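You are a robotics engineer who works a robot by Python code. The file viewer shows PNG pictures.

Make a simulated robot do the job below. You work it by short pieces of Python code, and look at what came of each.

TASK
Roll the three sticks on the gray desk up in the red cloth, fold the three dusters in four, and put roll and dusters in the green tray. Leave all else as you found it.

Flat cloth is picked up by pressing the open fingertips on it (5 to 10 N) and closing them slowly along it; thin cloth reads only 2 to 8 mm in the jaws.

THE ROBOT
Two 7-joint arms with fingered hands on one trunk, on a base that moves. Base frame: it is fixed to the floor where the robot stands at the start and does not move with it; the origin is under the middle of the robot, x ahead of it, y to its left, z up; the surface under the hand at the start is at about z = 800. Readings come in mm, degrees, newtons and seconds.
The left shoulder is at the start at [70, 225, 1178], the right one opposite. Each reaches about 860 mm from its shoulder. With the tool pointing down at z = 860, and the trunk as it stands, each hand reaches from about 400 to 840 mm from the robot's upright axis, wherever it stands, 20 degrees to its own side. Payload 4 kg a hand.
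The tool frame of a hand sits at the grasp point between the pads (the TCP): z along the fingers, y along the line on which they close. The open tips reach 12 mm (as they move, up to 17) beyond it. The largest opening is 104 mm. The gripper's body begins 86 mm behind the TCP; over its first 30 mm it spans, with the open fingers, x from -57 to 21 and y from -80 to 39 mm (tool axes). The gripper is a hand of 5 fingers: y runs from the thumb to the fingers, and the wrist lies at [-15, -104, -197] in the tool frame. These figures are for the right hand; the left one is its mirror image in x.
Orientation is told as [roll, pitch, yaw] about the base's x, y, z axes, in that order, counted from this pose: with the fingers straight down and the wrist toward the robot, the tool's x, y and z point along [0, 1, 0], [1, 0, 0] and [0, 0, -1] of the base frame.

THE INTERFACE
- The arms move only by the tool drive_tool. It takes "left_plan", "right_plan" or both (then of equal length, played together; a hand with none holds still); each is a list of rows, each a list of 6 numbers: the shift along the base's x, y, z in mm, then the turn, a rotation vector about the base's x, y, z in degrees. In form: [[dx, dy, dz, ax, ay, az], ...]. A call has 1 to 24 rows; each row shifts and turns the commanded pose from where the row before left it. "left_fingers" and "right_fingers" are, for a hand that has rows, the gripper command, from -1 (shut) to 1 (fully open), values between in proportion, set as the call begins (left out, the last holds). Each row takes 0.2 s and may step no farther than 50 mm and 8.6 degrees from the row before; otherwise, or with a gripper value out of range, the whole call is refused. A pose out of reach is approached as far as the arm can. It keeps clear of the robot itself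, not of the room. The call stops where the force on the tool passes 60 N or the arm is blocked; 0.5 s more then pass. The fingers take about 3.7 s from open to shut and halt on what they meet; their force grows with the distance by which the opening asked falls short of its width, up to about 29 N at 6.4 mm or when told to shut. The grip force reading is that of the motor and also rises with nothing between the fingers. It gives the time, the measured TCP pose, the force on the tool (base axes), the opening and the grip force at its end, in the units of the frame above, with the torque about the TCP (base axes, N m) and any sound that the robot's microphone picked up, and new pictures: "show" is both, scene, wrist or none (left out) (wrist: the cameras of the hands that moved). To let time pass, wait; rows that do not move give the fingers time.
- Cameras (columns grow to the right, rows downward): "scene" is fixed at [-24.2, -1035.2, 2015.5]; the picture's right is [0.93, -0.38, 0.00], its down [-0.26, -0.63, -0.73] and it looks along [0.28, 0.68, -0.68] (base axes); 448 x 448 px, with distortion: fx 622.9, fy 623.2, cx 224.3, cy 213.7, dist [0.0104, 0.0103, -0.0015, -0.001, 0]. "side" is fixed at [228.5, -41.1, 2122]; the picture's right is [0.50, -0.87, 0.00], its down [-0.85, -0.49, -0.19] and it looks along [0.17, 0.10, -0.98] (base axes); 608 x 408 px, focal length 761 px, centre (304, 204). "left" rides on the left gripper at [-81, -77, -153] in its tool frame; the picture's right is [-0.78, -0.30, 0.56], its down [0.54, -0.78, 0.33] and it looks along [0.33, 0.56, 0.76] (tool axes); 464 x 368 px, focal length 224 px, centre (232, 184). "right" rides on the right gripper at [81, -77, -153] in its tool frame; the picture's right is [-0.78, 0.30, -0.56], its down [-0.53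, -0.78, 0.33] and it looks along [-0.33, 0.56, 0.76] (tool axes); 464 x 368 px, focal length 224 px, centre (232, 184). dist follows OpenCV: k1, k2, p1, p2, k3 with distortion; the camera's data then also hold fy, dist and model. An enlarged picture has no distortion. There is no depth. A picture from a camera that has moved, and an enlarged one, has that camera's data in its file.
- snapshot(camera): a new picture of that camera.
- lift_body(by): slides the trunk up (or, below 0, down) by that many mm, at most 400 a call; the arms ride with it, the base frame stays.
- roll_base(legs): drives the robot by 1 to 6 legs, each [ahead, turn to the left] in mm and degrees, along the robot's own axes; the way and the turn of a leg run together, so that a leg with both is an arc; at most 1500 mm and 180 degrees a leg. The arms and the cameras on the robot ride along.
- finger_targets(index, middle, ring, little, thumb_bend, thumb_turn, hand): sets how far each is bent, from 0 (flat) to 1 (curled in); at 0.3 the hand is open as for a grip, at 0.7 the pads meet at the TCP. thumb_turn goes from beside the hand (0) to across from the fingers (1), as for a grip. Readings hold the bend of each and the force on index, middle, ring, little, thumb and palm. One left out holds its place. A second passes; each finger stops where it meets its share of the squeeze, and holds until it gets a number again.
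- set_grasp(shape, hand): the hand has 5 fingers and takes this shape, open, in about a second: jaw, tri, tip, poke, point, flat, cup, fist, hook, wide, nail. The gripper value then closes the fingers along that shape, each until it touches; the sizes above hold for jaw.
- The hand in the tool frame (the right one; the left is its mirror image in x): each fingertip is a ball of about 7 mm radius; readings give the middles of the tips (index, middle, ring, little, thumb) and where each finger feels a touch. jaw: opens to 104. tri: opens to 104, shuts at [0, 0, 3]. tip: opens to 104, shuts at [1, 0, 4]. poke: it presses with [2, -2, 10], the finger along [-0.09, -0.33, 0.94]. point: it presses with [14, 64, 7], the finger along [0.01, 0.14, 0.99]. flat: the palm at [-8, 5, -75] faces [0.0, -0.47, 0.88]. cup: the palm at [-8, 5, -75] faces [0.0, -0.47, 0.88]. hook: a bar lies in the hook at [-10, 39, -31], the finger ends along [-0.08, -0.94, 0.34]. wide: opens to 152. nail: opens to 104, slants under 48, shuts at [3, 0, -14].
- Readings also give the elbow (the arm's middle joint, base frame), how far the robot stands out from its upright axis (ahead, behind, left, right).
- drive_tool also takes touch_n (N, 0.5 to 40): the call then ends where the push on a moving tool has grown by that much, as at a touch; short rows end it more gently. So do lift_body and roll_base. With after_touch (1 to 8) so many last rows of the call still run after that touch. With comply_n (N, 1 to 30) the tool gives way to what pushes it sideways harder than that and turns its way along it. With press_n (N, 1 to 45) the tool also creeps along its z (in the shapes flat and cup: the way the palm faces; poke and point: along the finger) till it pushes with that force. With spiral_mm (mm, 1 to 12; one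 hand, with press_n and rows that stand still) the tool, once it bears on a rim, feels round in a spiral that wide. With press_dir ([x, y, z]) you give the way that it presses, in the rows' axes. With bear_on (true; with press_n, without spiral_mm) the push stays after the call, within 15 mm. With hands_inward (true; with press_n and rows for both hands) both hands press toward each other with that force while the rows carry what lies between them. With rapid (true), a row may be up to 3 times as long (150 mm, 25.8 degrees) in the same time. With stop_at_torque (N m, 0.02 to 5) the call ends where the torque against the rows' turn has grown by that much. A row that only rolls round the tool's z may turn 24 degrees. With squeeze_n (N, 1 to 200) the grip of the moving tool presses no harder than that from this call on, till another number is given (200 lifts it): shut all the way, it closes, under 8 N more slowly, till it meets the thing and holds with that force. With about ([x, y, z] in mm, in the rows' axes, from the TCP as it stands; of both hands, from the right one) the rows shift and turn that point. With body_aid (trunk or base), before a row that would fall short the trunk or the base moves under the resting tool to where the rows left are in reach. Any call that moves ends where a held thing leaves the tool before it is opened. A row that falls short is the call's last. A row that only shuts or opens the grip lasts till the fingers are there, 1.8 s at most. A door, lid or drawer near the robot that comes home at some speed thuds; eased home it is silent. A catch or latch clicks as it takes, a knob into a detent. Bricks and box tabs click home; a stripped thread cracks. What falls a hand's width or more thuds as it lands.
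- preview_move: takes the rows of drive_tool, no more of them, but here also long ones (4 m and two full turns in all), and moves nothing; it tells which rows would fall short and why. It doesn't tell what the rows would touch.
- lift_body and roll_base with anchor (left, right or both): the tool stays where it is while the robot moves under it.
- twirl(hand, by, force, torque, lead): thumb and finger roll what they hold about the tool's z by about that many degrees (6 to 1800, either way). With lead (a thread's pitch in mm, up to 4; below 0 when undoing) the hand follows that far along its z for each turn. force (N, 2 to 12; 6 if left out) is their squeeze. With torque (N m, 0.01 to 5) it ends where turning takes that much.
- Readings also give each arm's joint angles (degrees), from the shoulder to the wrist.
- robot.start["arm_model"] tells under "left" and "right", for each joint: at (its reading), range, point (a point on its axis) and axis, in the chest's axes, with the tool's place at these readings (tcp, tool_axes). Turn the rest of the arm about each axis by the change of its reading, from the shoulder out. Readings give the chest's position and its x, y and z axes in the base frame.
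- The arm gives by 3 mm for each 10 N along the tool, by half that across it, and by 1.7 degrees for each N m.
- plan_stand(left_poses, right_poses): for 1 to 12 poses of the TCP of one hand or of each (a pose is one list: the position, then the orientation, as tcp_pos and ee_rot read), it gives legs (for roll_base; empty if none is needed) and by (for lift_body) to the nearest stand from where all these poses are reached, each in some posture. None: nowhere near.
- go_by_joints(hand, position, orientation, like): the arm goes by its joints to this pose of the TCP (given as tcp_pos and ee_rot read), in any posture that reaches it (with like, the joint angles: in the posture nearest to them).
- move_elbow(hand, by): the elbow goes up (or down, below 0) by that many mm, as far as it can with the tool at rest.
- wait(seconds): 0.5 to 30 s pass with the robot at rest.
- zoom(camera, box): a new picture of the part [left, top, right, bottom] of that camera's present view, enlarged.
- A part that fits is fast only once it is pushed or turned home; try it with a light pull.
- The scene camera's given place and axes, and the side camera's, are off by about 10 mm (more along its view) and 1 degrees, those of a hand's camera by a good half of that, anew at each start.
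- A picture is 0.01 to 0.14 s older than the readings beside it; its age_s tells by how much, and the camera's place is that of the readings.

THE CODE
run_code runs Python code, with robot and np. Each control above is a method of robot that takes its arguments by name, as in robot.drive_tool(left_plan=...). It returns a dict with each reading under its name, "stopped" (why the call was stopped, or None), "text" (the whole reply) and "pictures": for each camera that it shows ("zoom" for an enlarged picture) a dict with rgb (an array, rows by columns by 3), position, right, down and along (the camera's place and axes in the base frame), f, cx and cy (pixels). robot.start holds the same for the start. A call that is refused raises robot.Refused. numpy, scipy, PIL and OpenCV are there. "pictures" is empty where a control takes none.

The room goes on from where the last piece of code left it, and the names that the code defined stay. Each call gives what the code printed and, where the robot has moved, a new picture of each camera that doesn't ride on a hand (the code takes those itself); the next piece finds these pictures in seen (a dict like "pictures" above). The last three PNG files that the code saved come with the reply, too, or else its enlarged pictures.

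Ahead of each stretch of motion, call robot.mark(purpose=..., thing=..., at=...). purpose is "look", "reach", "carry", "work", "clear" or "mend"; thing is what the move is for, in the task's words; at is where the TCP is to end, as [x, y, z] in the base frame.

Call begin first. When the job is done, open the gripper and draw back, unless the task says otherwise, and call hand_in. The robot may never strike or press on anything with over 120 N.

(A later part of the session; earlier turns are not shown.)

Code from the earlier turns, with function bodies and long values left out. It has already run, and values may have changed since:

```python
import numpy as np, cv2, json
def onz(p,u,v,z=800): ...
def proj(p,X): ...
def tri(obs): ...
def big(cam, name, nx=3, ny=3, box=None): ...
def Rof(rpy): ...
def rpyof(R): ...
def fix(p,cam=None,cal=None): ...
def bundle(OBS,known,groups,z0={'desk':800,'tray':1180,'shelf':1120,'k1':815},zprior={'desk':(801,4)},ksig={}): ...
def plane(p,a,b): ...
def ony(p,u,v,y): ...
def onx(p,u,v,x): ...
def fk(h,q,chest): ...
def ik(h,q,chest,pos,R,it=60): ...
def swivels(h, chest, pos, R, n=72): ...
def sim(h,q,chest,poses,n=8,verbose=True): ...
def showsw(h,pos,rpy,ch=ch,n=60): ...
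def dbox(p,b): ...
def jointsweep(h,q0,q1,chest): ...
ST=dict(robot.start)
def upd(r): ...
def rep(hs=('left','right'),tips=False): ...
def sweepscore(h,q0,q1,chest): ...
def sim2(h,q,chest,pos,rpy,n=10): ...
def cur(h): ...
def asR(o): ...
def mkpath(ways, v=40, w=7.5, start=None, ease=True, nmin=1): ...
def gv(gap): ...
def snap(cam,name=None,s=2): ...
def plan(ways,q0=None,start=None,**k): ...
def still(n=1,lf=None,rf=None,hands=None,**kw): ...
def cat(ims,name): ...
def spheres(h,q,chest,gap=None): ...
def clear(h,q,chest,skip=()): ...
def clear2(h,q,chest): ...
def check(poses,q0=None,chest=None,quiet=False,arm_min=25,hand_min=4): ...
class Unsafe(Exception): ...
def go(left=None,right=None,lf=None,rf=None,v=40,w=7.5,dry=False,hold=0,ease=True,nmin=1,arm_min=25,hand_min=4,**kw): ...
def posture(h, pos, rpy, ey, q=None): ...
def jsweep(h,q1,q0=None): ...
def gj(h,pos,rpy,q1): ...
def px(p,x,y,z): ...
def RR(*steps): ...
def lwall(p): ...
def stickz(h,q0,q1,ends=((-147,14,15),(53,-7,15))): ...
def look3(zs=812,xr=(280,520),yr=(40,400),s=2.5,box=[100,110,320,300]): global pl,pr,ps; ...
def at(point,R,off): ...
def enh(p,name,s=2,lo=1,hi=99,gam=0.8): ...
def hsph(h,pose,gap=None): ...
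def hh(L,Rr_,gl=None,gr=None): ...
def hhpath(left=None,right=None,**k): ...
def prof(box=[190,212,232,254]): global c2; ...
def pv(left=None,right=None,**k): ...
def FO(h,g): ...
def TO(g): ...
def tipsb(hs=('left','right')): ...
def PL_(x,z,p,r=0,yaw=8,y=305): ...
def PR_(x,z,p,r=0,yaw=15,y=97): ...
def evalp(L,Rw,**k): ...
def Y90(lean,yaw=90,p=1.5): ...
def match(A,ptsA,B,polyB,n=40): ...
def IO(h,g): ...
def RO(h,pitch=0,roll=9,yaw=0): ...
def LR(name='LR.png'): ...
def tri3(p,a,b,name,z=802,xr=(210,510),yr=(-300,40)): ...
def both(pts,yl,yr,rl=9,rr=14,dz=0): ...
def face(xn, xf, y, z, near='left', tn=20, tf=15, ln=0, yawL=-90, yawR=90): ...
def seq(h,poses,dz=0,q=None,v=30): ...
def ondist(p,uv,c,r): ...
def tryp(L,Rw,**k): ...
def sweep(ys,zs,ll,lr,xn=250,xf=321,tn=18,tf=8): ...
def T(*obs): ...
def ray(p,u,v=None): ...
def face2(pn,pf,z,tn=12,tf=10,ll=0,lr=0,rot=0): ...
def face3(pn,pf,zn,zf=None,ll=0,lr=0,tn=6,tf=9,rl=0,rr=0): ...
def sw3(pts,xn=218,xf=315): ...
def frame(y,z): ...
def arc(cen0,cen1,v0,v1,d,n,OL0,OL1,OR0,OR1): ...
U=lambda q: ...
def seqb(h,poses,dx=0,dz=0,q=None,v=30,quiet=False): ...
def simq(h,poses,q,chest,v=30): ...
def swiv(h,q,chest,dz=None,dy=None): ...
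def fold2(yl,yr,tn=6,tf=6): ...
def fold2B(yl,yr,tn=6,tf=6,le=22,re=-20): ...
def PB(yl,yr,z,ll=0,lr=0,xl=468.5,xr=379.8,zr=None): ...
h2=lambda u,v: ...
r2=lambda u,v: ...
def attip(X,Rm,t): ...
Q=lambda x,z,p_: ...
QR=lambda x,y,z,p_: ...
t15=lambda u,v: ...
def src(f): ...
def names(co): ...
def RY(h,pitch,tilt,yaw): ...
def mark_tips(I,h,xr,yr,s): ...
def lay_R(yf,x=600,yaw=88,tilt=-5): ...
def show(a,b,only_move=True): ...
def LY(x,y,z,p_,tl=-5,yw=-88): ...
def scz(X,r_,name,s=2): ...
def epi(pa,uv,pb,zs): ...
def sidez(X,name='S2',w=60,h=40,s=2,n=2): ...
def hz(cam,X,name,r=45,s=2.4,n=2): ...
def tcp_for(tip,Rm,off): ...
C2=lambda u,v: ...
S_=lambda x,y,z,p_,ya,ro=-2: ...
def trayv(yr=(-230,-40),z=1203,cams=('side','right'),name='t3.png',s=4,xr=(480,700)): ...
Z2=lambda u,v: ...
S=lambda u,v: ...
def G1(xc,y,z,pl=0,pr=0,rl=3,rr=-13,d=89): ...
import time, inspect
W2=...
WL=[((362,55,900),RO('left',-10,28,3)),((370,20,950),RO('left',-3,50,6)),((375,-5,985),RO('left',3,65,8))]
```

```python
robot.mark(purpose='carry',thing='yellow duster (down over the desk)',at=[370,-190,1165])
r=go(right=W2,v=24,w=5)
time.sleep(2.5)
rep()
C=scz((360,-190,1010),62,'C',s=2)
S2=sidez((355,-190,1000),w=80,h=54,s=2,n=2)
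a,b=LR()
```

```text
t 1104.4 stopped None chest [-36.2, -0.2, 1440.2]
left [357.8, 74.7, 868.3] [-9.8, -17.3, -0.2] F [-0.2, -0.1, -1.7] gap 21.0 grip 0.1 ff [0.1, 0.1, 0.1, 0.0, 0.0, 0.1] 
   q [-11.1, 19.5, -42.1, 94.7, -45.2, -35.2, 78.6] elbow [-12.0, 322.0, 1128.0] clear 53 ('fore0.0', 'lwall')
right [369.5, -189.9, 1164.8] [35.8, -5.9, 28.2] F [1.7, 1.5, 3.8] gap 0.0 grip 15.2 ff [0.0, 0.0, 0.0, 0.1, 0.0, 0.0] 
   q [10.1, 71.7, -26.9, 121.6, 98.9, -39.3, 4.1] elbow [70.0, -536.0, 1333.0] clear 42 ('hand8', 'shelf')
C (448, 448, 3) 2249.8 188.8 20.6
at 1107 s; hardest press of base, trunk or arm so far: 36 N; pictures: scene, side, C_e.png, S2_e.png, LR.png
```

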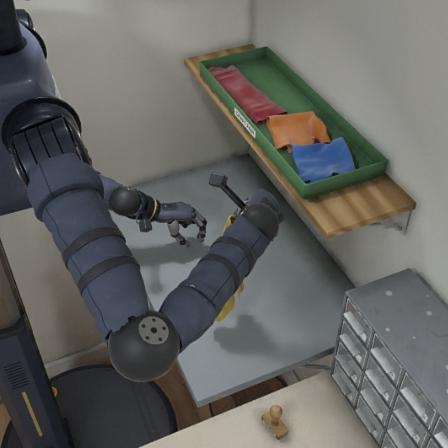

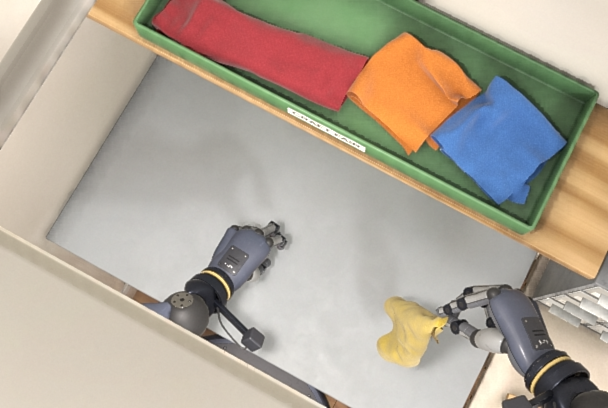

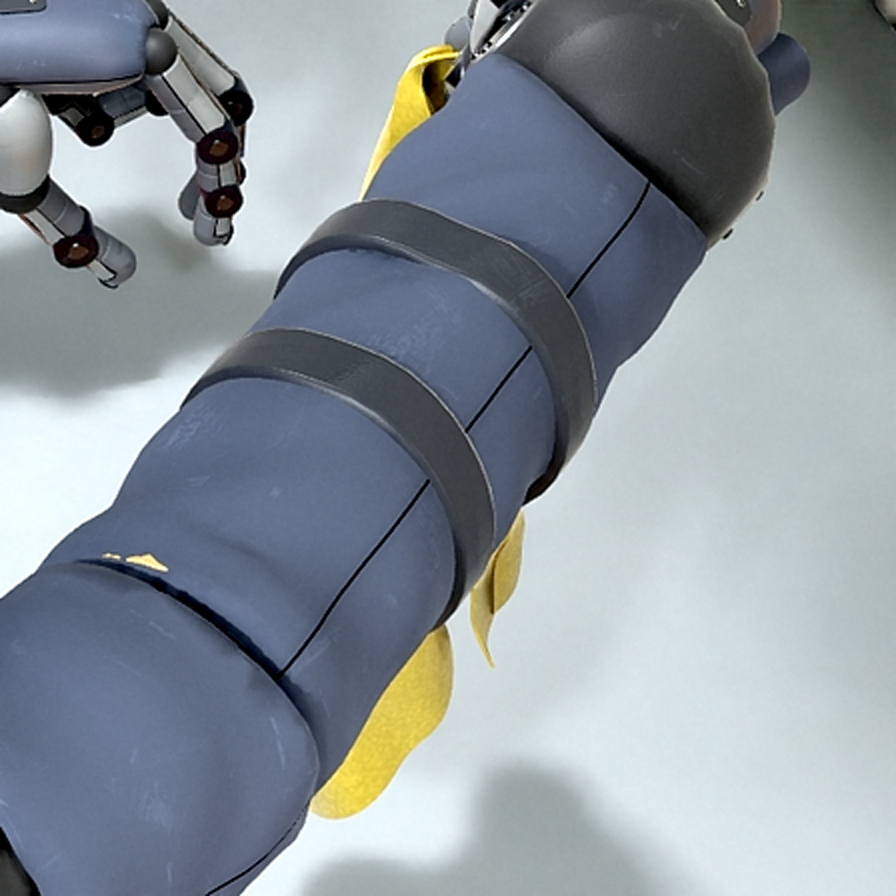

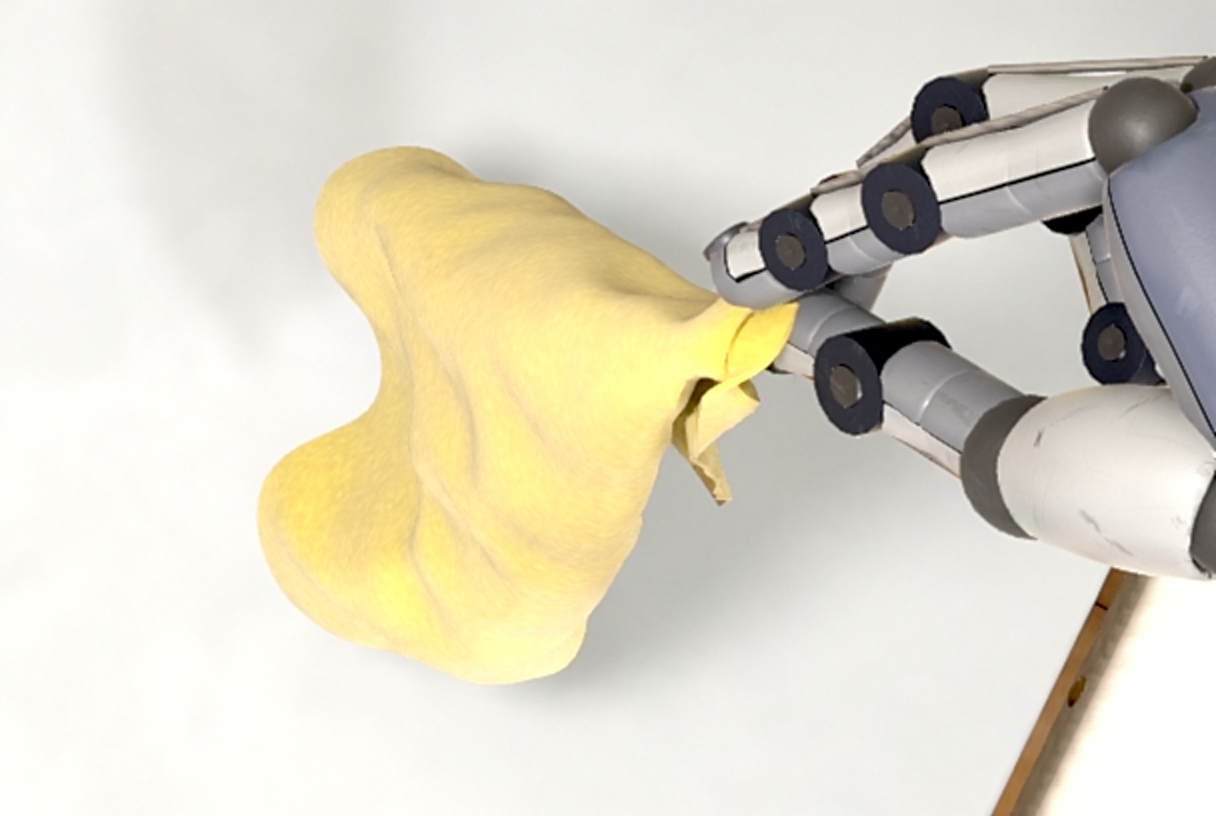

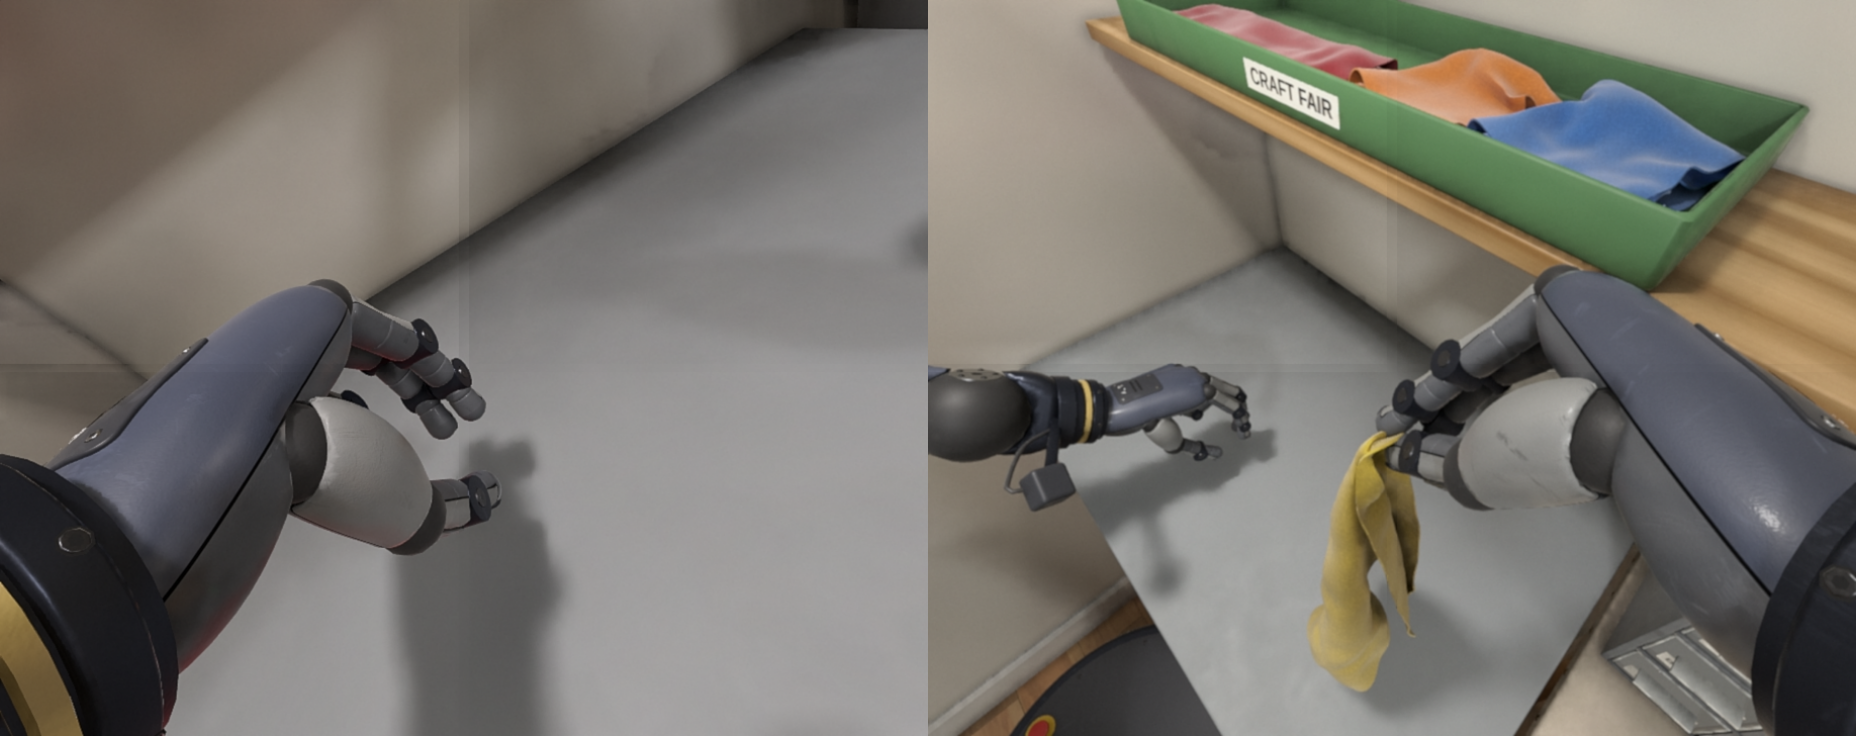

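```python
zr=hz('right',(365,-200,1060),'zr',r=75,s=2.6,n=2)
C2=scz((365,-240,960),25,'C2',s=2)
```

```text
C2 (448, 448, 3) 5579.0 29.3 -558.2
at 1107 s; hardest press of base, trunk or arm so far: 36 N; pictures: zr_e.png, C2.png, C2_e.png
```

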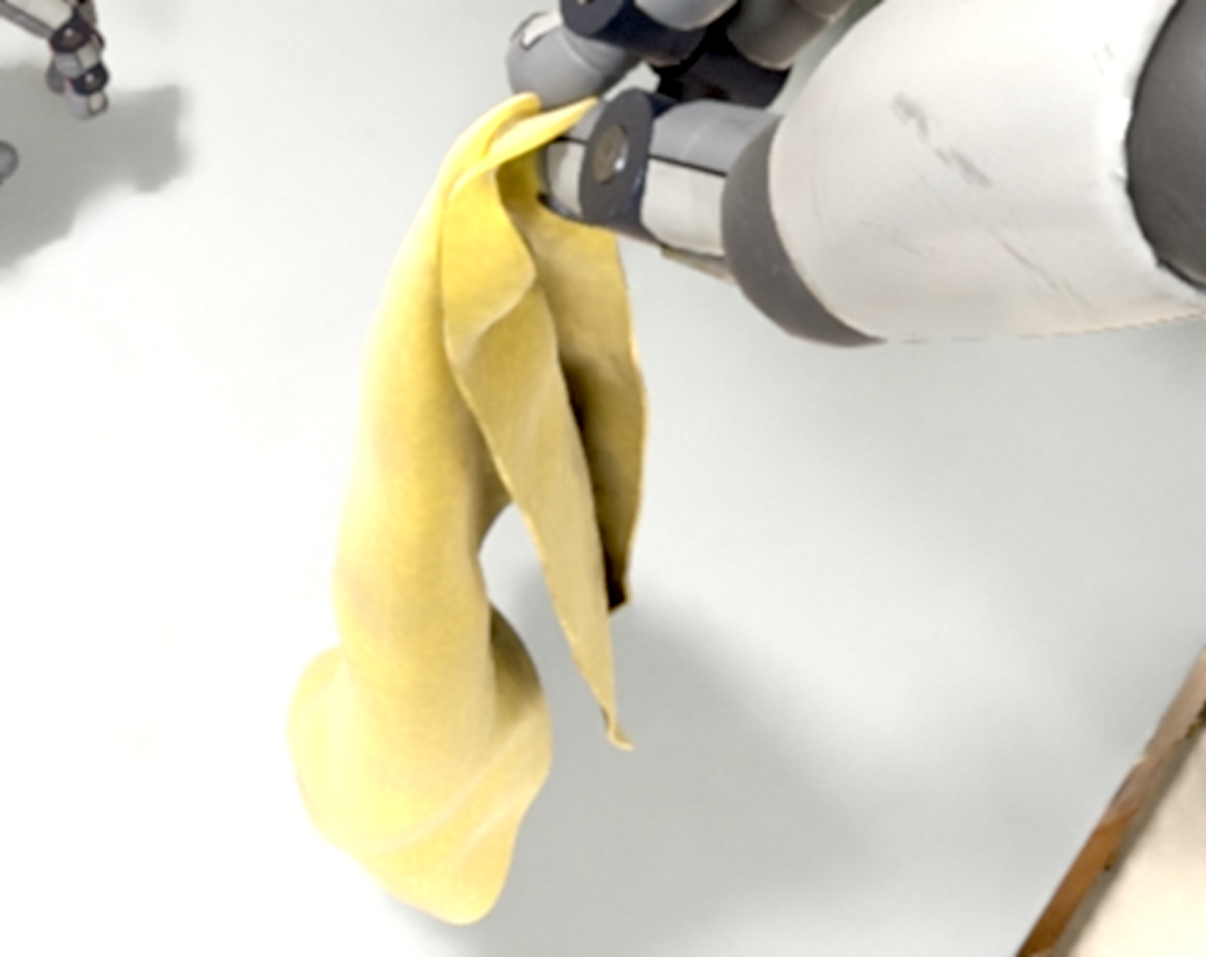

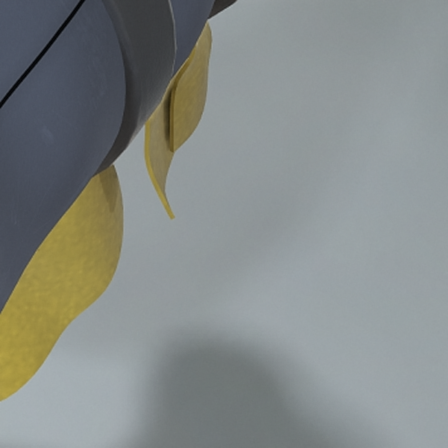

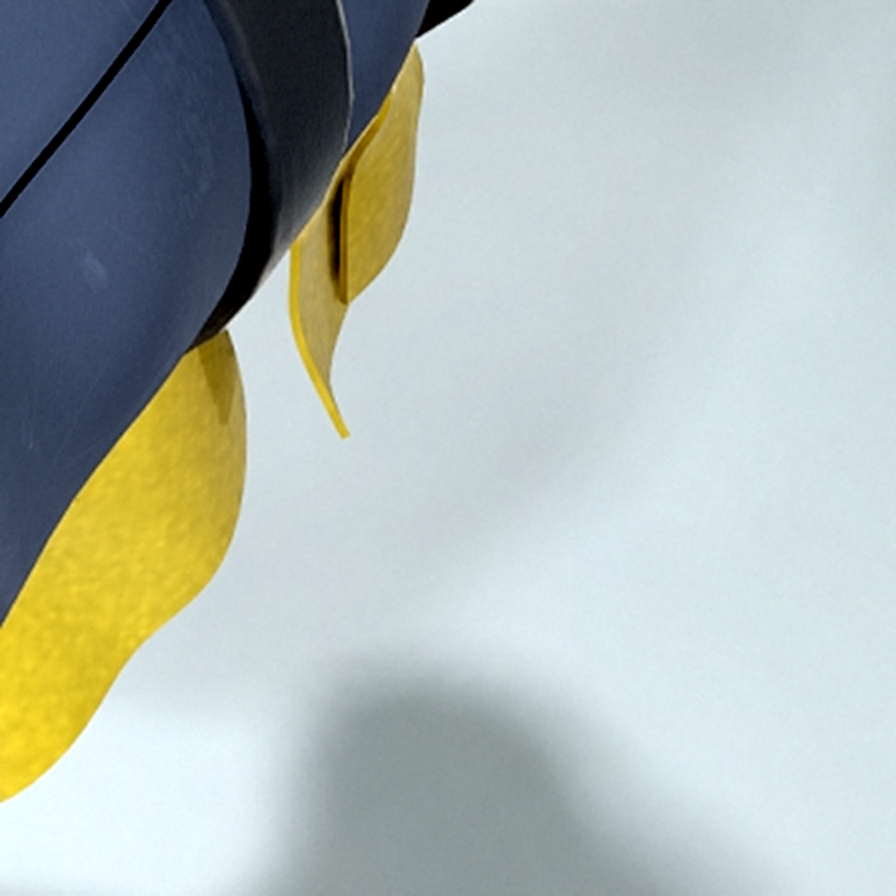

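```python
print(T((zr,(632/2.6,748/2.6)),(C2,(346/2,436/2)),(S2,(724/2,501/2))))
print(T((zr,(632/2.6,748/2.6)),(C2,(346/2,436/2))))
print(T((zr,(626/2.6,602/2.6)),(C2,(346/2,303/2))))
print(T((zr,(530/2.6,280/2.6)),(S2,(758/2,402/2))))
print(T((zr,(597/2.6,100/2.6)),(S2,(797/2,305/2))))
print(T((zr,(465/2.6,922/2.6)),(C,(330/2,818/2))))
```

```text
(array([ 357.1, -224. ,  949.1]), [0.9, 0.9, 1.6])
(array([ 358.2, -223.5,  947.9]), [0.1, 0.1])
(array([ 375.4, -199.1,  941.5]), [5.7, 5.7])
(array([ 351.6, -191.9, 1148.7]), [0.5, 0.5])
(array([ 366.5, -187.4, 1171.3]), [1.1, 1.1])
(array([ 309. , -215.1,  889.5]), [2.5, 2.5])
at 1107 s; hardest press of base, trunk or arm so far: 36 N; pictures: none, as the robot has not moved
```

```python
chest=np.array(ST['chest position'])
qr=np.array(ST['right_joint angles'],float); ql=np.array(ST['left_joint angles'],float)
for P in [(380,-190,1165),(390,-120,1165),(390,-60,1165)]:
  for yw in (-40,-60,-80,-100):
    W=[((0.5*(370+P[0]),0.5*(-190+P[1]),1165),RO('right',-6,36,(28+yw)/2)),(P,RO('right',-6,36,yw))]
    q,d=simq('right',W,qr,chest); print(P,yw,q.round(0),d)
print()
for P in [(330,-190,1165),(330,-120,1165)]:
  for yw in (120,150,180):
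    W=[((0.5*(370+P[0]),0.5*(-190+P[1]),1165),RO('right',-6,30,(28+yw)/2)),(P,RO('right',-6,25,yw))]
    q,d=simq('right',W,qr,chest); print(P,yw,q.round(0),d)
print()
for P in [(350,-150,960),(360,-90,960),(360,-30,960)]:
  for yw in (30,50,70,90):
    W=[((355,0.5*(75+P[1]),920),RO('left',-8,35,yw/2)),(P,RO('left',0,70,yw))]
    q,d=simq('left',W,ql,chest); print(P,yw,q.round(0),d,fk('left',q,chest)[2][3].round(0))
```

```text
(380, -190, 1165) -40 [-15.   1.  -4. 143.  -8. -74.  53.] {'arm': (226, 'shelf'), 'hand': (46, 'hand8', 'shelf'), 'mg': (1, 4), 'er': 21.1, 'ey': -230}
(380, -190, 1165) -60 [-20. -23. -12. 142. -42. -68.  57.] {'arm': (227, 'shelf'), 'hand': (46, 'hand8', 'shelf'), 'mg': (0, 2), 'er': 28.6, 'ey': -94}
(380, -190, 1165) -80 [-17. -23. -22. 137. -66. -79.  80.] {'arm': (227, 'shelf'), 'hand': (46, 'hand8', 'shelf'), 'mg': (0, 2), 'er': 30.5, 'ey': -90}
(380, -190, 1165) -100 [ -7. -23. -25. 126. -80. -97.  97.] {'arm': (227, 'shelf'), 'hand': (46, 'hand8', 'shelf'), 'mg': (0, 2), 'er': 31.8, 'ey': -89}
(390, -120, 1165) -40 [ -5.  15. -30. 143. -22. -87.  79.] {'arm': (224, 'shelf'), 'hand': (45, 'hand8', 'shelf'), 'mg': (1, 4), 'er': 6.2, 'ey': -301}
(390, -120, 1165) -60 [-17. -18. -28. 137. -54. -76.  71.] {'arm': (225, 'shelf'), 'hand': (45, 'hand8', 'shelf'), 'mg': (2, 4), 'er': 14.7, 'ey': -115}
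(390, -120, 1165) -80 [-13. -23. -33. 127. -75. -87.  89.] {'arm': (225, 'shelf'), 'hand': (46, 'hand8', 'shelf'), 'mg': (0, 2), 'er': 19.1, 'ey': -87}
(390, -120, 1165) -100 [  -1.  -23.  -35.  115.  -83. -107.  105.] {'arm': (221, 'shelf'), 'hand': (46, 'hand8', 'shelf'), 'mg': (0, 2), 'er': 21.9, 'ey': -86}
(390, -60, 1165) -40 [  5.  14. -46. 138. -29. -95.  89.] {'arm': (223, 'shelf'), 'hand': (45, 'hand8', 'shelf'), 'mg': (1, 4), 'er': 0.0, 'ey': -289}
(390, -60, 1165) -60 [ -3.  -6. -45. 130. -56. -96.  88.] {'arm': (224, 'shelf'), 'hand': (45, 'hand8', 'shelf'), 'mg': (1, 4), 'er': 6.6, 'ey': -176}
(390, -60, 1165) -80 [ -8. -23. -41. 119. -78. -96.  97.] {'arm': (224, 'shelf'), 'hand': (46, 'hand8', 'shelf'), 'mg': (0, 2), 'er': 11.7, 'ey': -85}
(390, -60, 1165) -100 [   2.  -23.  -42.  107.  -81. -114.  112.] {'arm': (220, 'shelf'), 'hand': (46, 'hand8', 'shelf'), 'mg': (0, 2), 'er': 14.7, 'ey': -84}

(330, -190, 1165) 120 [  45.   40.  -46.   96.  109. -111.  -57.] {'arm': (85, 'tray_r'), 'hand': (39, 'hand8', 'shelf'), 'mg': (4, 6), 'er': 0.0, 'ey': -428}
(330, -190, 1165) 150 [  67.   37.  -77.   93.  115. -113.  -79.] {'arm': (63, 'tray_r'), 'hand': (26, 'hand13', 'tray_r'), 'mg': (2, 6), 'er': 0.0, 'ey': -408}
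(330, -190, 1165) 180 [  81.   29.  -99.   97.  115. -114.  -99.] {'arm': (54, 'tray_r'), 'hand': (20, 'hand13', 'tray_f'), 'mg': (1, 6), 'er': 0.0, 'ey': -370}
(330, -120, 1165) 120 [  48.   32.  -51.   96.  107. -107.  -51.] {'arm': (59, 'tray_r'), 'hand': (38, 'hand13', 'tray_f'), 'mg': (8, 6), 'er': 0.0, 'ey': -387}
(330, -120, 1165) 150 [  63.   26.  -72.   90.  113. -114.  -72.] {'arm': (46, 'tray_r'), 'hand': (26, 'hand13', 'tray_f'), 'mg': (1, 6), 'er': 0.0, 'ey': -353}
(330, -120, 1165) 180 [  78.   19.  -95.   91.  116. -115.  -93.] {'arm': (43, 'tray_r'), 'hand': (20, 'hand13', 'tray_f'), 'mg': (0, 6), 'er': 0.0, 'ey': -311}

(350, -150, 960) 30 [-25. -22. -22.  80.  -2.  10.  50.] {'arm': (59, 'lwall'), 'hand': (96, 'hand10', 'desk'), 'mg': (1, 2), 'er': 0.0, 'ey': 316} [ -78.   94. 1158.]
(350, -150, 960) 50 [-12.  -8. -53.  71. -94. -54. 170.] {'arm': (65, 'lwall'), 'hand': (96, 'hand10', 'desk'), 'mg': (2, 7), 'er': 73.7, 'ey': 310} [ -24.  165. 1120.]
(350, -150, 960) 70 [-13. -17. -50.  58. -97. -73. 172.] {'arm': (66, 'lwall'), 'hand': (95, 'hand10', 'desk'), 'mg': (0, 7), 'er': 125.8, 'ey': 308} [ -23.  112. 1135.]
(350, -150, 960) 90 [ -8. -22. -56.  70. -87. -90. 164.] {'arm': (67, 'lwall'), 'hand': (93, 'hand10', 'desk'), 'mg': (1, 2), 'er': 102.0, 'ey': 307} [   4.   88. 1141.]
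(360, -90, 960) 30 [-27. -19. -15.  87. -56.   9. 106.] {'arm': (57, 'lwall'), 'hand': (98, 'hand10', 'desk'), 'mg': (4, 2), 'er': 0.0, 'ey': 318} [ -88.  110. 1155.]
(360, -90, 960) 50 [-16.  -2. -48.  80. -93. -48. 170.] {'arm': (61, 'lwall'), 'hand': (96, 'hand10', 'desk'), 'mg': (2, 7), 'er': 57.1, 'ey': 313} [ -43.  199. 1120.]
(360, -90, 960) 70 [ -9.  -4. -60.  70. -82. -78. 169.] {'arm': (64, 'lwall'), 'hand': (95, 'hand10', 'desk'), 'mg': (3, 7), 'er': 123.0, 'ey': 311} [  -8.  185. 1115.]
(360, -90, 960) 90 [ -8. -23. -50.  67. -90. -88. 171.] {'arm': (65, 'lwall'), 'hand': (93, 'hand10', 'desk'), 'mg': (0, 2), 'er': 71.9, 'ey': 309} [   5.   84. 1143.]
(360, -30, 960) 30 [-26.  -7. -18.  93. -43.   5. 105.] {'arm': (53, 'lwall'), 'hand': (98, 'hand10', 'desk'), 'mg': (16, 2), 'er': 0.0, 'ey': 321} [ -93.  180. 1138.]
(360, -30, 960) 50 [-22.   3. -39.  88. -95. -40. 170.] {'arm': (58, 'lwall'), 'hand': (96, 'hand10', 'desk'), 'mg': (2, 7), 'er': 53.6, 'ey': 317} [ -75.  227. 1128.]
(360, -30, 960) 70 [-12.   2. -56.  82. -81. -75. 168.] {'arm': (61, 'lwall'), 'hand': (95, 'hand10', 'desk'), 'mg': (4, 7), 'er': 89.3, 'ey': 314} [ -25.  222. 1115.]
(360, -30, 960) 90 [-11.  -5. -55.  70. -81. -93. 168.] {'arm': (63, 'lwall'), 'hand': (93, 'hand10', 'desk'), 'mg': (4, 7), 'er': 160.8, 'ey': 312} [ -16.  180. 1116.]
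at 1107 s; hardest press of base, trunk or arm so far: 36 N; pictures: none, as the robot has not moved
```

```python
for P in [(360,-60,950),(360,20,950),(360,100,950)]:
  for yw,ro,pi in ((0,-45,0),(-25,-45,0),(-45,-45,0),(-45,-60,0),(-60,-45,0),(-45,-45,15)):
    W=[((330,0.5*(75+P[1]-40),915),RO('left',-8,(10+ro)/2,yw/2)),(P,RO('left',pi,ro,yw))]
    q,d=simq('left',W,ql,chest); print(P,yw,ro,pi,q.round(0),d,fk('left',q,chest)[2][3].round(0))
for P in [(395,-30,1165),(395,50,1165)]:
  for yw in (10,-10,-25):
    W=[((0.5*(370+P[0]),0.5*(-190+P[1]),1165),RO('right',-6,36,(28+yw)/2)),(P,RO('right',-6,36,yw))]
    q,d=simq('right',W,qr,chest); print(P,yw,q.round(0),d,fk('right',q,chest)[2][3].round(0))
```

```text
(360, -60, 950) 0 -45 0 [ 13. -23. -59.  58. -54. -98.  44.] {'arm': (66, 'lwall'), 'hand': (97, 'hand10', 'desk'), 'mg': (0, 2), 'er': 0.0, 'ey': 309} [ 110.   80. 1153.]
(360, -60, 950) -25 -45 0 [  6. -11. -64.  78. -55. -83.  27.] {'arm': (61, 'lwall'), 'hand': (97, 'hand10', 'desk'), 'mg': (12, 2), 'er': 0.0, 'ey': 314} [  75.  146. 1122.]
(360, -60, 950) -45 -45 0 [  8.   1. -70.  90. -45. -73.  17.] {'arm': (56, 'lwall'), 'hand': (96, 'hand10', 'desk'), 'mg': (24, 2), 'er': 0.0, 'ey': 318} [  86.  213. 1114.]
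(360, -60, 950) -45 -60 0 [  6.  -3. -72.  79. -63. -74.  19.] {'arm': (58, 'lwall'), 'hand': (95, 'hand10', 'desk'), 'mg': (20, 2), 'er': 0.0, 'ey': 317} [  73.  188. 1114.]
(360, -60, 950) -60 -45 0 [ 12.  10. -75.  96. -37. -64.  11.] {'arm': (53, 'lwall'), 'hand': (95, 'hand10', 'desk'), 'mg': (33, 2), 'er': 0.0, 'ey': 322} [ 107.  263. 1120.]
(360, -60, 950) -45 -45 15 [ 12.  -4. -69.  85. -34. -83.   4.] {'arm': (56, 'lwall'), 'hand': (96, 'hand10', 'desk'), 'mg': (19, 2), 'er': 0.0, 'ey': 319} [ 110.  181. 1122.]
(360, 20, 950) 0 -45 0 [  4. -12. -52.  77. -59. -95.  35.] {'arm': (62, 'lwall'), 'hand': (97, 'hand10', 'desk'), 'mg': (11, 2), 'er': 0.0, 'ey': 313} [  71.  140. 1123.]
(360, 20, 950) -25 -45 0 [  3.   2. -62.  92. -51. -83.  24.] {'arm': (57, 'lwall'), 'hand': (97, 'hand10', 'desk'), 'mg': (25, 2), 'er': 0.0, 'ey': 318} [  62.  220. 1111.]
(360, 20, 950) -45 -45 0 [  6.  14. -68. 101. -42. -71.  17.] {'arm': (52, 'lwall'), 'hand': (96, 'hand10', 'desk'), 'mg': (37, 2), 'er': 0.0, 'ey': 322} [  75.  289. 1119.]
(360, 20, 950) -45 -60 0 [  3.  10. -70.  92. -60. -72.  18.] {'arm': (54, 'lwall'), 'hand': (95, 'hand10', 'desk'), 'mg': (33, 2), 'er': 0.0, 'ey': 320} [  60.  264. 1113.]
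(360, 20, 950) -60 -45 0 [ 10.  23. -72. 106. -35. -60.  12.] {'arm': (38, 'lwall'), 'hand': (95, 'hand10', 'desk'), 'mg': (38, 4), 'er': 0.0, 'ey': 338} [  96.  338. 1136.]
(360, 20, 950) -45 -45 15 [ 11.   9. -67.  98. -30. -83.   3.] {'arm': (52, 'lwall'), 'hand': (96, 'hand10', 'desk'), 'mg': (32, 2), 'er': 0.0, 'ey': 323} [ 104.  259. 1119.]
(360, 100, 950) 0 -45 0 [  2.  -0. -50.  91. -54. -94.  32.] {'arm': (57, 'lwall'), 'hand': (97, 'hand10', 'desk'), 'mg': (21, 6), 'er': 0.0, 'ey': 318} [  56.  209. 1111.]
(360, 100, 950) -25 -45 0 [  1.  15. -59. 103. -46. -80.  24.] {'arm': (52, 'lwall'), 'hand': (97, 'hand10', 'desk'), 'mg': (35, 6), 'er': 0.0, 'ey': 323} [  51.  293. 1117.]
(360, 100, 950) -45 -45 0 [  4.  28. -65. 109. -39. -66.  19.] {'arm': (14, 'lwall'), 'hand': (96, 'hand10', 'desk'), 'mg': (34, 4), 'er': 0.0, 'ey': 361} [  64.  361. 1141.]
(360, 100, 950) -45 -60 0 [  1.  23. -67. 102. -58. -69.  20.] {'arm': (40, 'lwall'), 'hand': (95, 'hand10', 'desk'), 'mg': (39, 4), 'er': 0.0, 'ey': 335} [  47.  335. 1129.]
(360, 100, 950) -60 -45 0 [  8.  37. -69. 112. -33. -54.  16.] {'arm': (-30, 'lwall'), 'hand': (95, 'hand10', 'desk'), 'mg': (32, 4), 'er': 0.0, 'ey': 406} [  81.  406. 1168.]
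(360, 100, 950) -45 -45 15 [ 10.  23. -65. 108. -26. -79.   4.] {'arm': (39, 'lwall'), 'hand': (96, 'hand10', 'desk'), 'mg': (35, 4), 'er': 0.0, 'ey': 336} [  96.  335. 1135.]
(395, -30, 1165) 10 [ 20.  38. -40. 131.  33. -60.  61.] {'arm': (190, 'tray_r'), 'hand': (38, 'hand8', 'shelf'), 'mg': (13, 4), 'er': 0.0, 'ey': -419} [ 139. -419. 1194.]
(395, -30, 1165) -10 [ 12.  27. -41. 136.   5. -76.  76.] {'arm': (218, 'shelf'), 'hand': (44, 'hand8', 'shelf'), 'mg': (7, 4), 'er': 0.0, 'ey': -366} [ 113. -366. 1152.]
(395, -30, 1165) -25 [  9.  18. -45. 137. -14. -87.  83.] {'arm': (220, 'shelf'), 'hand': (44, 'hand8', 'shelf'), 'mg': (4, 4), 'er': 0.0, 'ey': -314} [  99. -314. 1129.]
(395, 50, 1165) 10 [ 24.  23. -48. 126.  21. -68.  64.] {'arm': (180, 'tray_f'), 'hand': (38, 'hand8', 'shelf'), 'mg': (14, 4), 'er': 0.0, 'ey': -342} [ 170. -342. 1163.]
(395, 50, 1165) -10 [ 17.  13. -51. 129.  -5. -81.  77.] {'arm': (211, 'shelf'), 'hand': (43, 'hand8', 'shelf'), 'mg': (9, 4), 'er': 0.0, 'ey': -287} [ 139. -287. 1133.]
(395, 50, 1165) -25 [ 13.   5. -54. 127. -24. -90.  85.] {'arm': (218, 'shelf'), 'hand': (44, 'hand8', 'shelf'), 'mg': (6, 4), 'er': 0.0, 'ey': -241} [ 120. -241. 1122.]
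at 1107 s; hardest press of base, trunk or arm so far: 36 N; pictures: none, as the robot has not moved
```

```python
def atz(p,uv,z):
    o,d=ray(p,uv); return (o+d*(z-o[2])/d[2])
pr,Rr=cur('right')
for nm,uv,z in [('lobe3a',(400,148),900),('lobe3b',(315,215),900),('in',(380,390),900),('lobe2a',(260,515),890),('lobe2b',(330,630),890),('lobe1a',(500,684),890),('lobe1b',(580,640),890)]:
    X=atz(S2,(uv[0]/2,uv[1]/2),z); print(nm,X.round(0),(X-pr).round(0))
# second corner candidates along the scene ray
for z in (930,940,950,960,970):
    X=atz(C2,(346/2,303/2),z); print(z,X.round(0),(2.6*proj(fix(zr),X)).round(0),(2*proj(fix(S2),X)).round(0))
```

```text
lobe3a [ 393. -137.  900.] [  23.   52. -265.]
lobe3b [ 372. -128.  900.] [   2.   62. -265.]
in [ 346. -158.  900.] [ -24.   32. -265.]
lobe2a [ 311. -148.  890.] [ -58.   41. -275.]
lobe2b [ 298. -173.  890.] [ -72.   17. -275.]
lobe1a [ 305. -209.  890.] [ -64.  -19. -275.]
lobe1b [ 321. -220.  890.] [ -48.  -30. -275.]
930 [ 374. -190.  930.] [574. 606.] [600. 343.]
940 [ 370. -198.  940.] [588. 630.] [634. 375.]
950 [ 366. -206.  950.] [602. 656.] [668. 407.]
960 [ 363. -213.  960.] [618. 684.] [703. 441.]
970 [ 359. -221.  970.] [634. 715.] [739. 475.]
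at 1107 s; hardest press of base, trunk or arm so far: 36 N; pictures: none, as the robot has not moved
```

```python
def clothsph(p,yaw):
    c,s=np.cos(np.radians(yaw-28)),np.sin(np.radians(yaw-28)); Rz=np.array([[c,-s,0],[s,c,0],[0,0,1]]); S=[]
    for base,r_ in (((-48,-10,-270),24),((-48,20,-270),25),((5,42,-265),22),((-12,-32,-215),8),((-30,10,-320),15)):
        for t in (1,0.8,0.6,0.4):
            S.append((p+Rz@(np.array(base)*t),r_*t))
    return S
WL=[((300,40,905),RO('left',-8,-12,-20)),((258,-45,945),RO('left',-2,-36,-40)),((312,-118,968),RO('left',0,-48,-38))]
WR=[((392,-170,1165),RO('right',-6,33,22)),((403,-105,1163),RO('right',-6,29,12)),((403,-30,1160),RO('right',-6,26,2))]
print(evalp(WL,WR,v=22,w=5))
rows,poses=mkpath({'left':WL,'right':WR},v=22,w=5)
for (pl,Rl),(pr,Rr) in zip(poses['left'],poses['right']):
    yw=np.degrees(np.arctan2(Rr[1,1],Rr[0,1]))
    d=min((round(float(np.linalg.norm(a[0]-b[0])-a[1]-b[1])),a[2]) for a in hsph('left',(pl,Rl),30) for b in clothsph(pr,yw))
    print(pl.round(0),pr.round(0),round(yw),d)
print(tryp(WL,WR,v=22,w=5))
```

```text
{'left': (42, 93, 333, 11, np.float64(0.0)), 'right': (196, 31, -382, 11, np.float64(0.0)), 'hh': (140, 8, 3)}
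[351.  73. 872.] [ 372. -190. 1165.] 28 (185, 0)
[340.  69. 879.] [ 377. -188. 1165.] 26 (178, 0)
[329.  63. 885.] [ 382. -184. 1165.] 25 (170, 0)
[318.  56. 892.] [ 386. -180. 1165.] 24 (162, 0)
[309.  48. 898.] [ 389. -175. 1165.] 23 (152, 7)
[300.  40. 905.] [ 392. -170. 1165.] 22 (136, 7)
[291.  30. 912.] [ 394. -164. 1165.] 20 (120, 7)
[282.  18. 918.] [ 397. -155. 1165.] 19 (104, 7)
[273.   4. 925.] [ 399. -145. 1164.] 17 (89, 5)
[266. -11. 932.] [ 401. -133. 1164.] 16 (73, 5)
[260. -27. 938.] [ 402. -120. 1164.] 14 (65, 5)
[258. -43. 944.] [ 403. -107. 1163.] 12 (64, 2)
[261. -58. 950.] [ 403.  -93. 1163.] 10 (55, 2)
[270. -75. 955.] [ 403.  -76. 1162.] 8 (42, 2)
[285. -92. 961.] [ 403.  -58. 1161.] 5 (45, 2)
[ 303. -110.  966.] [ 403.  -39. 1160.] 3 (57, 2)
[ 312. -118.  968.] [ 403.  -30. 1160.] 2 (66, 2)
left hand would fall short: row 16 (row 16: the arm would meet the robot's body; short by 12.0 mm and 1.0 degrees; the last pose is in reach with the trunk moved by -500.0 mm; with body_aid the robot
at 1107 s; hardest press of base, trunk or arm so far: 36 N; pictures: scene, side
```

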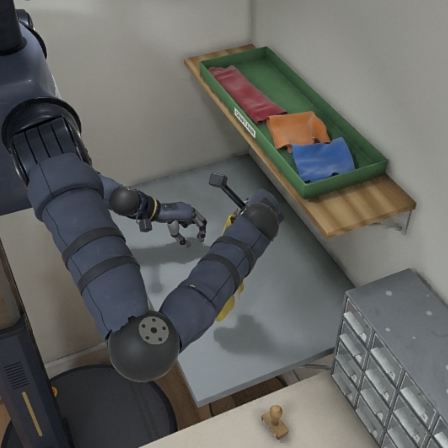

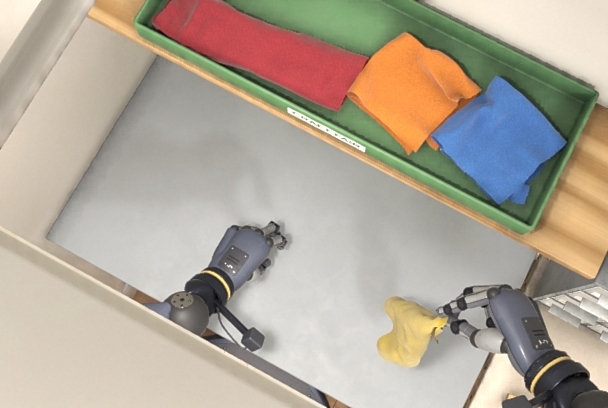

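```python
def chkc(WL,WR,gap=30,**k):
    print(evalp(WL,WR,**k))
    rows,poses=mkpath({'left':WL,'right':WR},**k); out=[]
    for (pl,Rl),(pr,Rr) in zip(poses['left'],poses['right']):
        yw=np.degrees(np.arctan2(Rr[1,1],Rr[0,1]))
        out.append(min(round(float(np.linalg.norm(a[0]-b[0])-a[1]-b[1])) for a in hsph('left',(pl,Rl),gap) for b in clothsph(pr,yw)))
    print(out); print(tryp(WL,WR,**k))
WL=[((305,55,900),RO('left',-8,-12,-16)),((268,0,940),RO('left',-2,-34,-34)),((322,-52,966),RO('left',0,-46,-38))]
WR=[((392,-155,1165),RO('right',-6,33,22)),((403,-70,1163),RO('right',-6,29,12)),((403,35,1160),RO('right',-6,26,2))]
chkc(WL,WR,v=22,w=5)
print(tryp(WL+[((378,10,955),RO('left',0,-46,-30))],WR+[WR[-1]],v=22,w=5))
```

```text
{'left': (45, 93, 330, 22, np.float64(0.0)), 'right': (187, 31, -319, 12, np.float64(0.0)), 'hh': (133, 8, 3)}
[184, 177, 169, 160, 148, 130, 111, 94, 79, 62, 53, 50, 41, 30, 38, 50, 59]
every row is in reach
every row is in reach
at 1107 s; hardest press of base, trunk or arm so far: 36 N; pictures: scene, side
```

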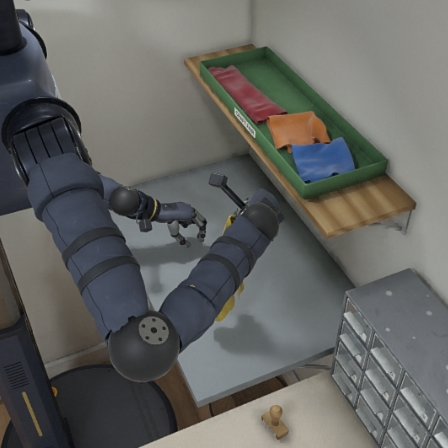

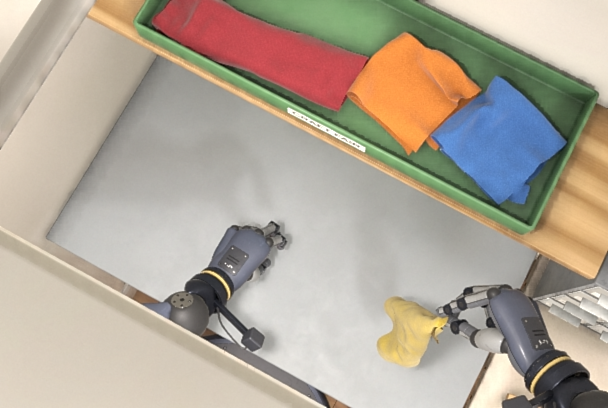

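```python
robot.mark(purpose='reach',thing='yellow duster, second corner',at=[322,-52,966])
r=go(WL,WR,lf=gv(30),v=22,w=5)
time.sleep(2.5)
rep()
zl=hz('left',(378,10,975),'zl',r=75,s=2.5,n=1)
zr=hz('right',(385,20,1040),'zr',r=75,s=2.5,n=1)
S2=sidez((375,15,990),w=70,h=47,s=2,n=2)
```

```text
t 1110.4 stopped None chest [-36.5, -0.2, 1440.6]
left [321.7, -52.4, 965.8] [45.8, 0.2, -37.9] F [0.0, 1.1, -1.4] gap 27.6 grip 0.0 ff [0.0, 0.1, 0.0, 0.1, 0.1, 0.1] 
   q [1.7, -1.2, -69.5, 92.5, -53.3, -80.3, 18.3] elbow [51.0, 199.0, 1111.0] clear 157 ('upper', 'lwall')
right [402.8, 35.1, 1160.4] [25.9, -6.1, 1.8] F [1.3, -0.3, 2.1] gap 0.0 grip 15.3 ff [0.0, 0.1, 0.0, 0.0, 0.0, 0.0] 
   q [26.3, 18.8, -52.1, 127.5, 8.4, -83.5, 68.9] elbow [185.0, -317.0, 1161.0] clear 39 ('hand5', 'shelf')
at 1116 s; hardest press of base, trunk or arm so far: 36 N; pictures: scene, side, zl_e.png, zr_e.png, S2_e.png
```

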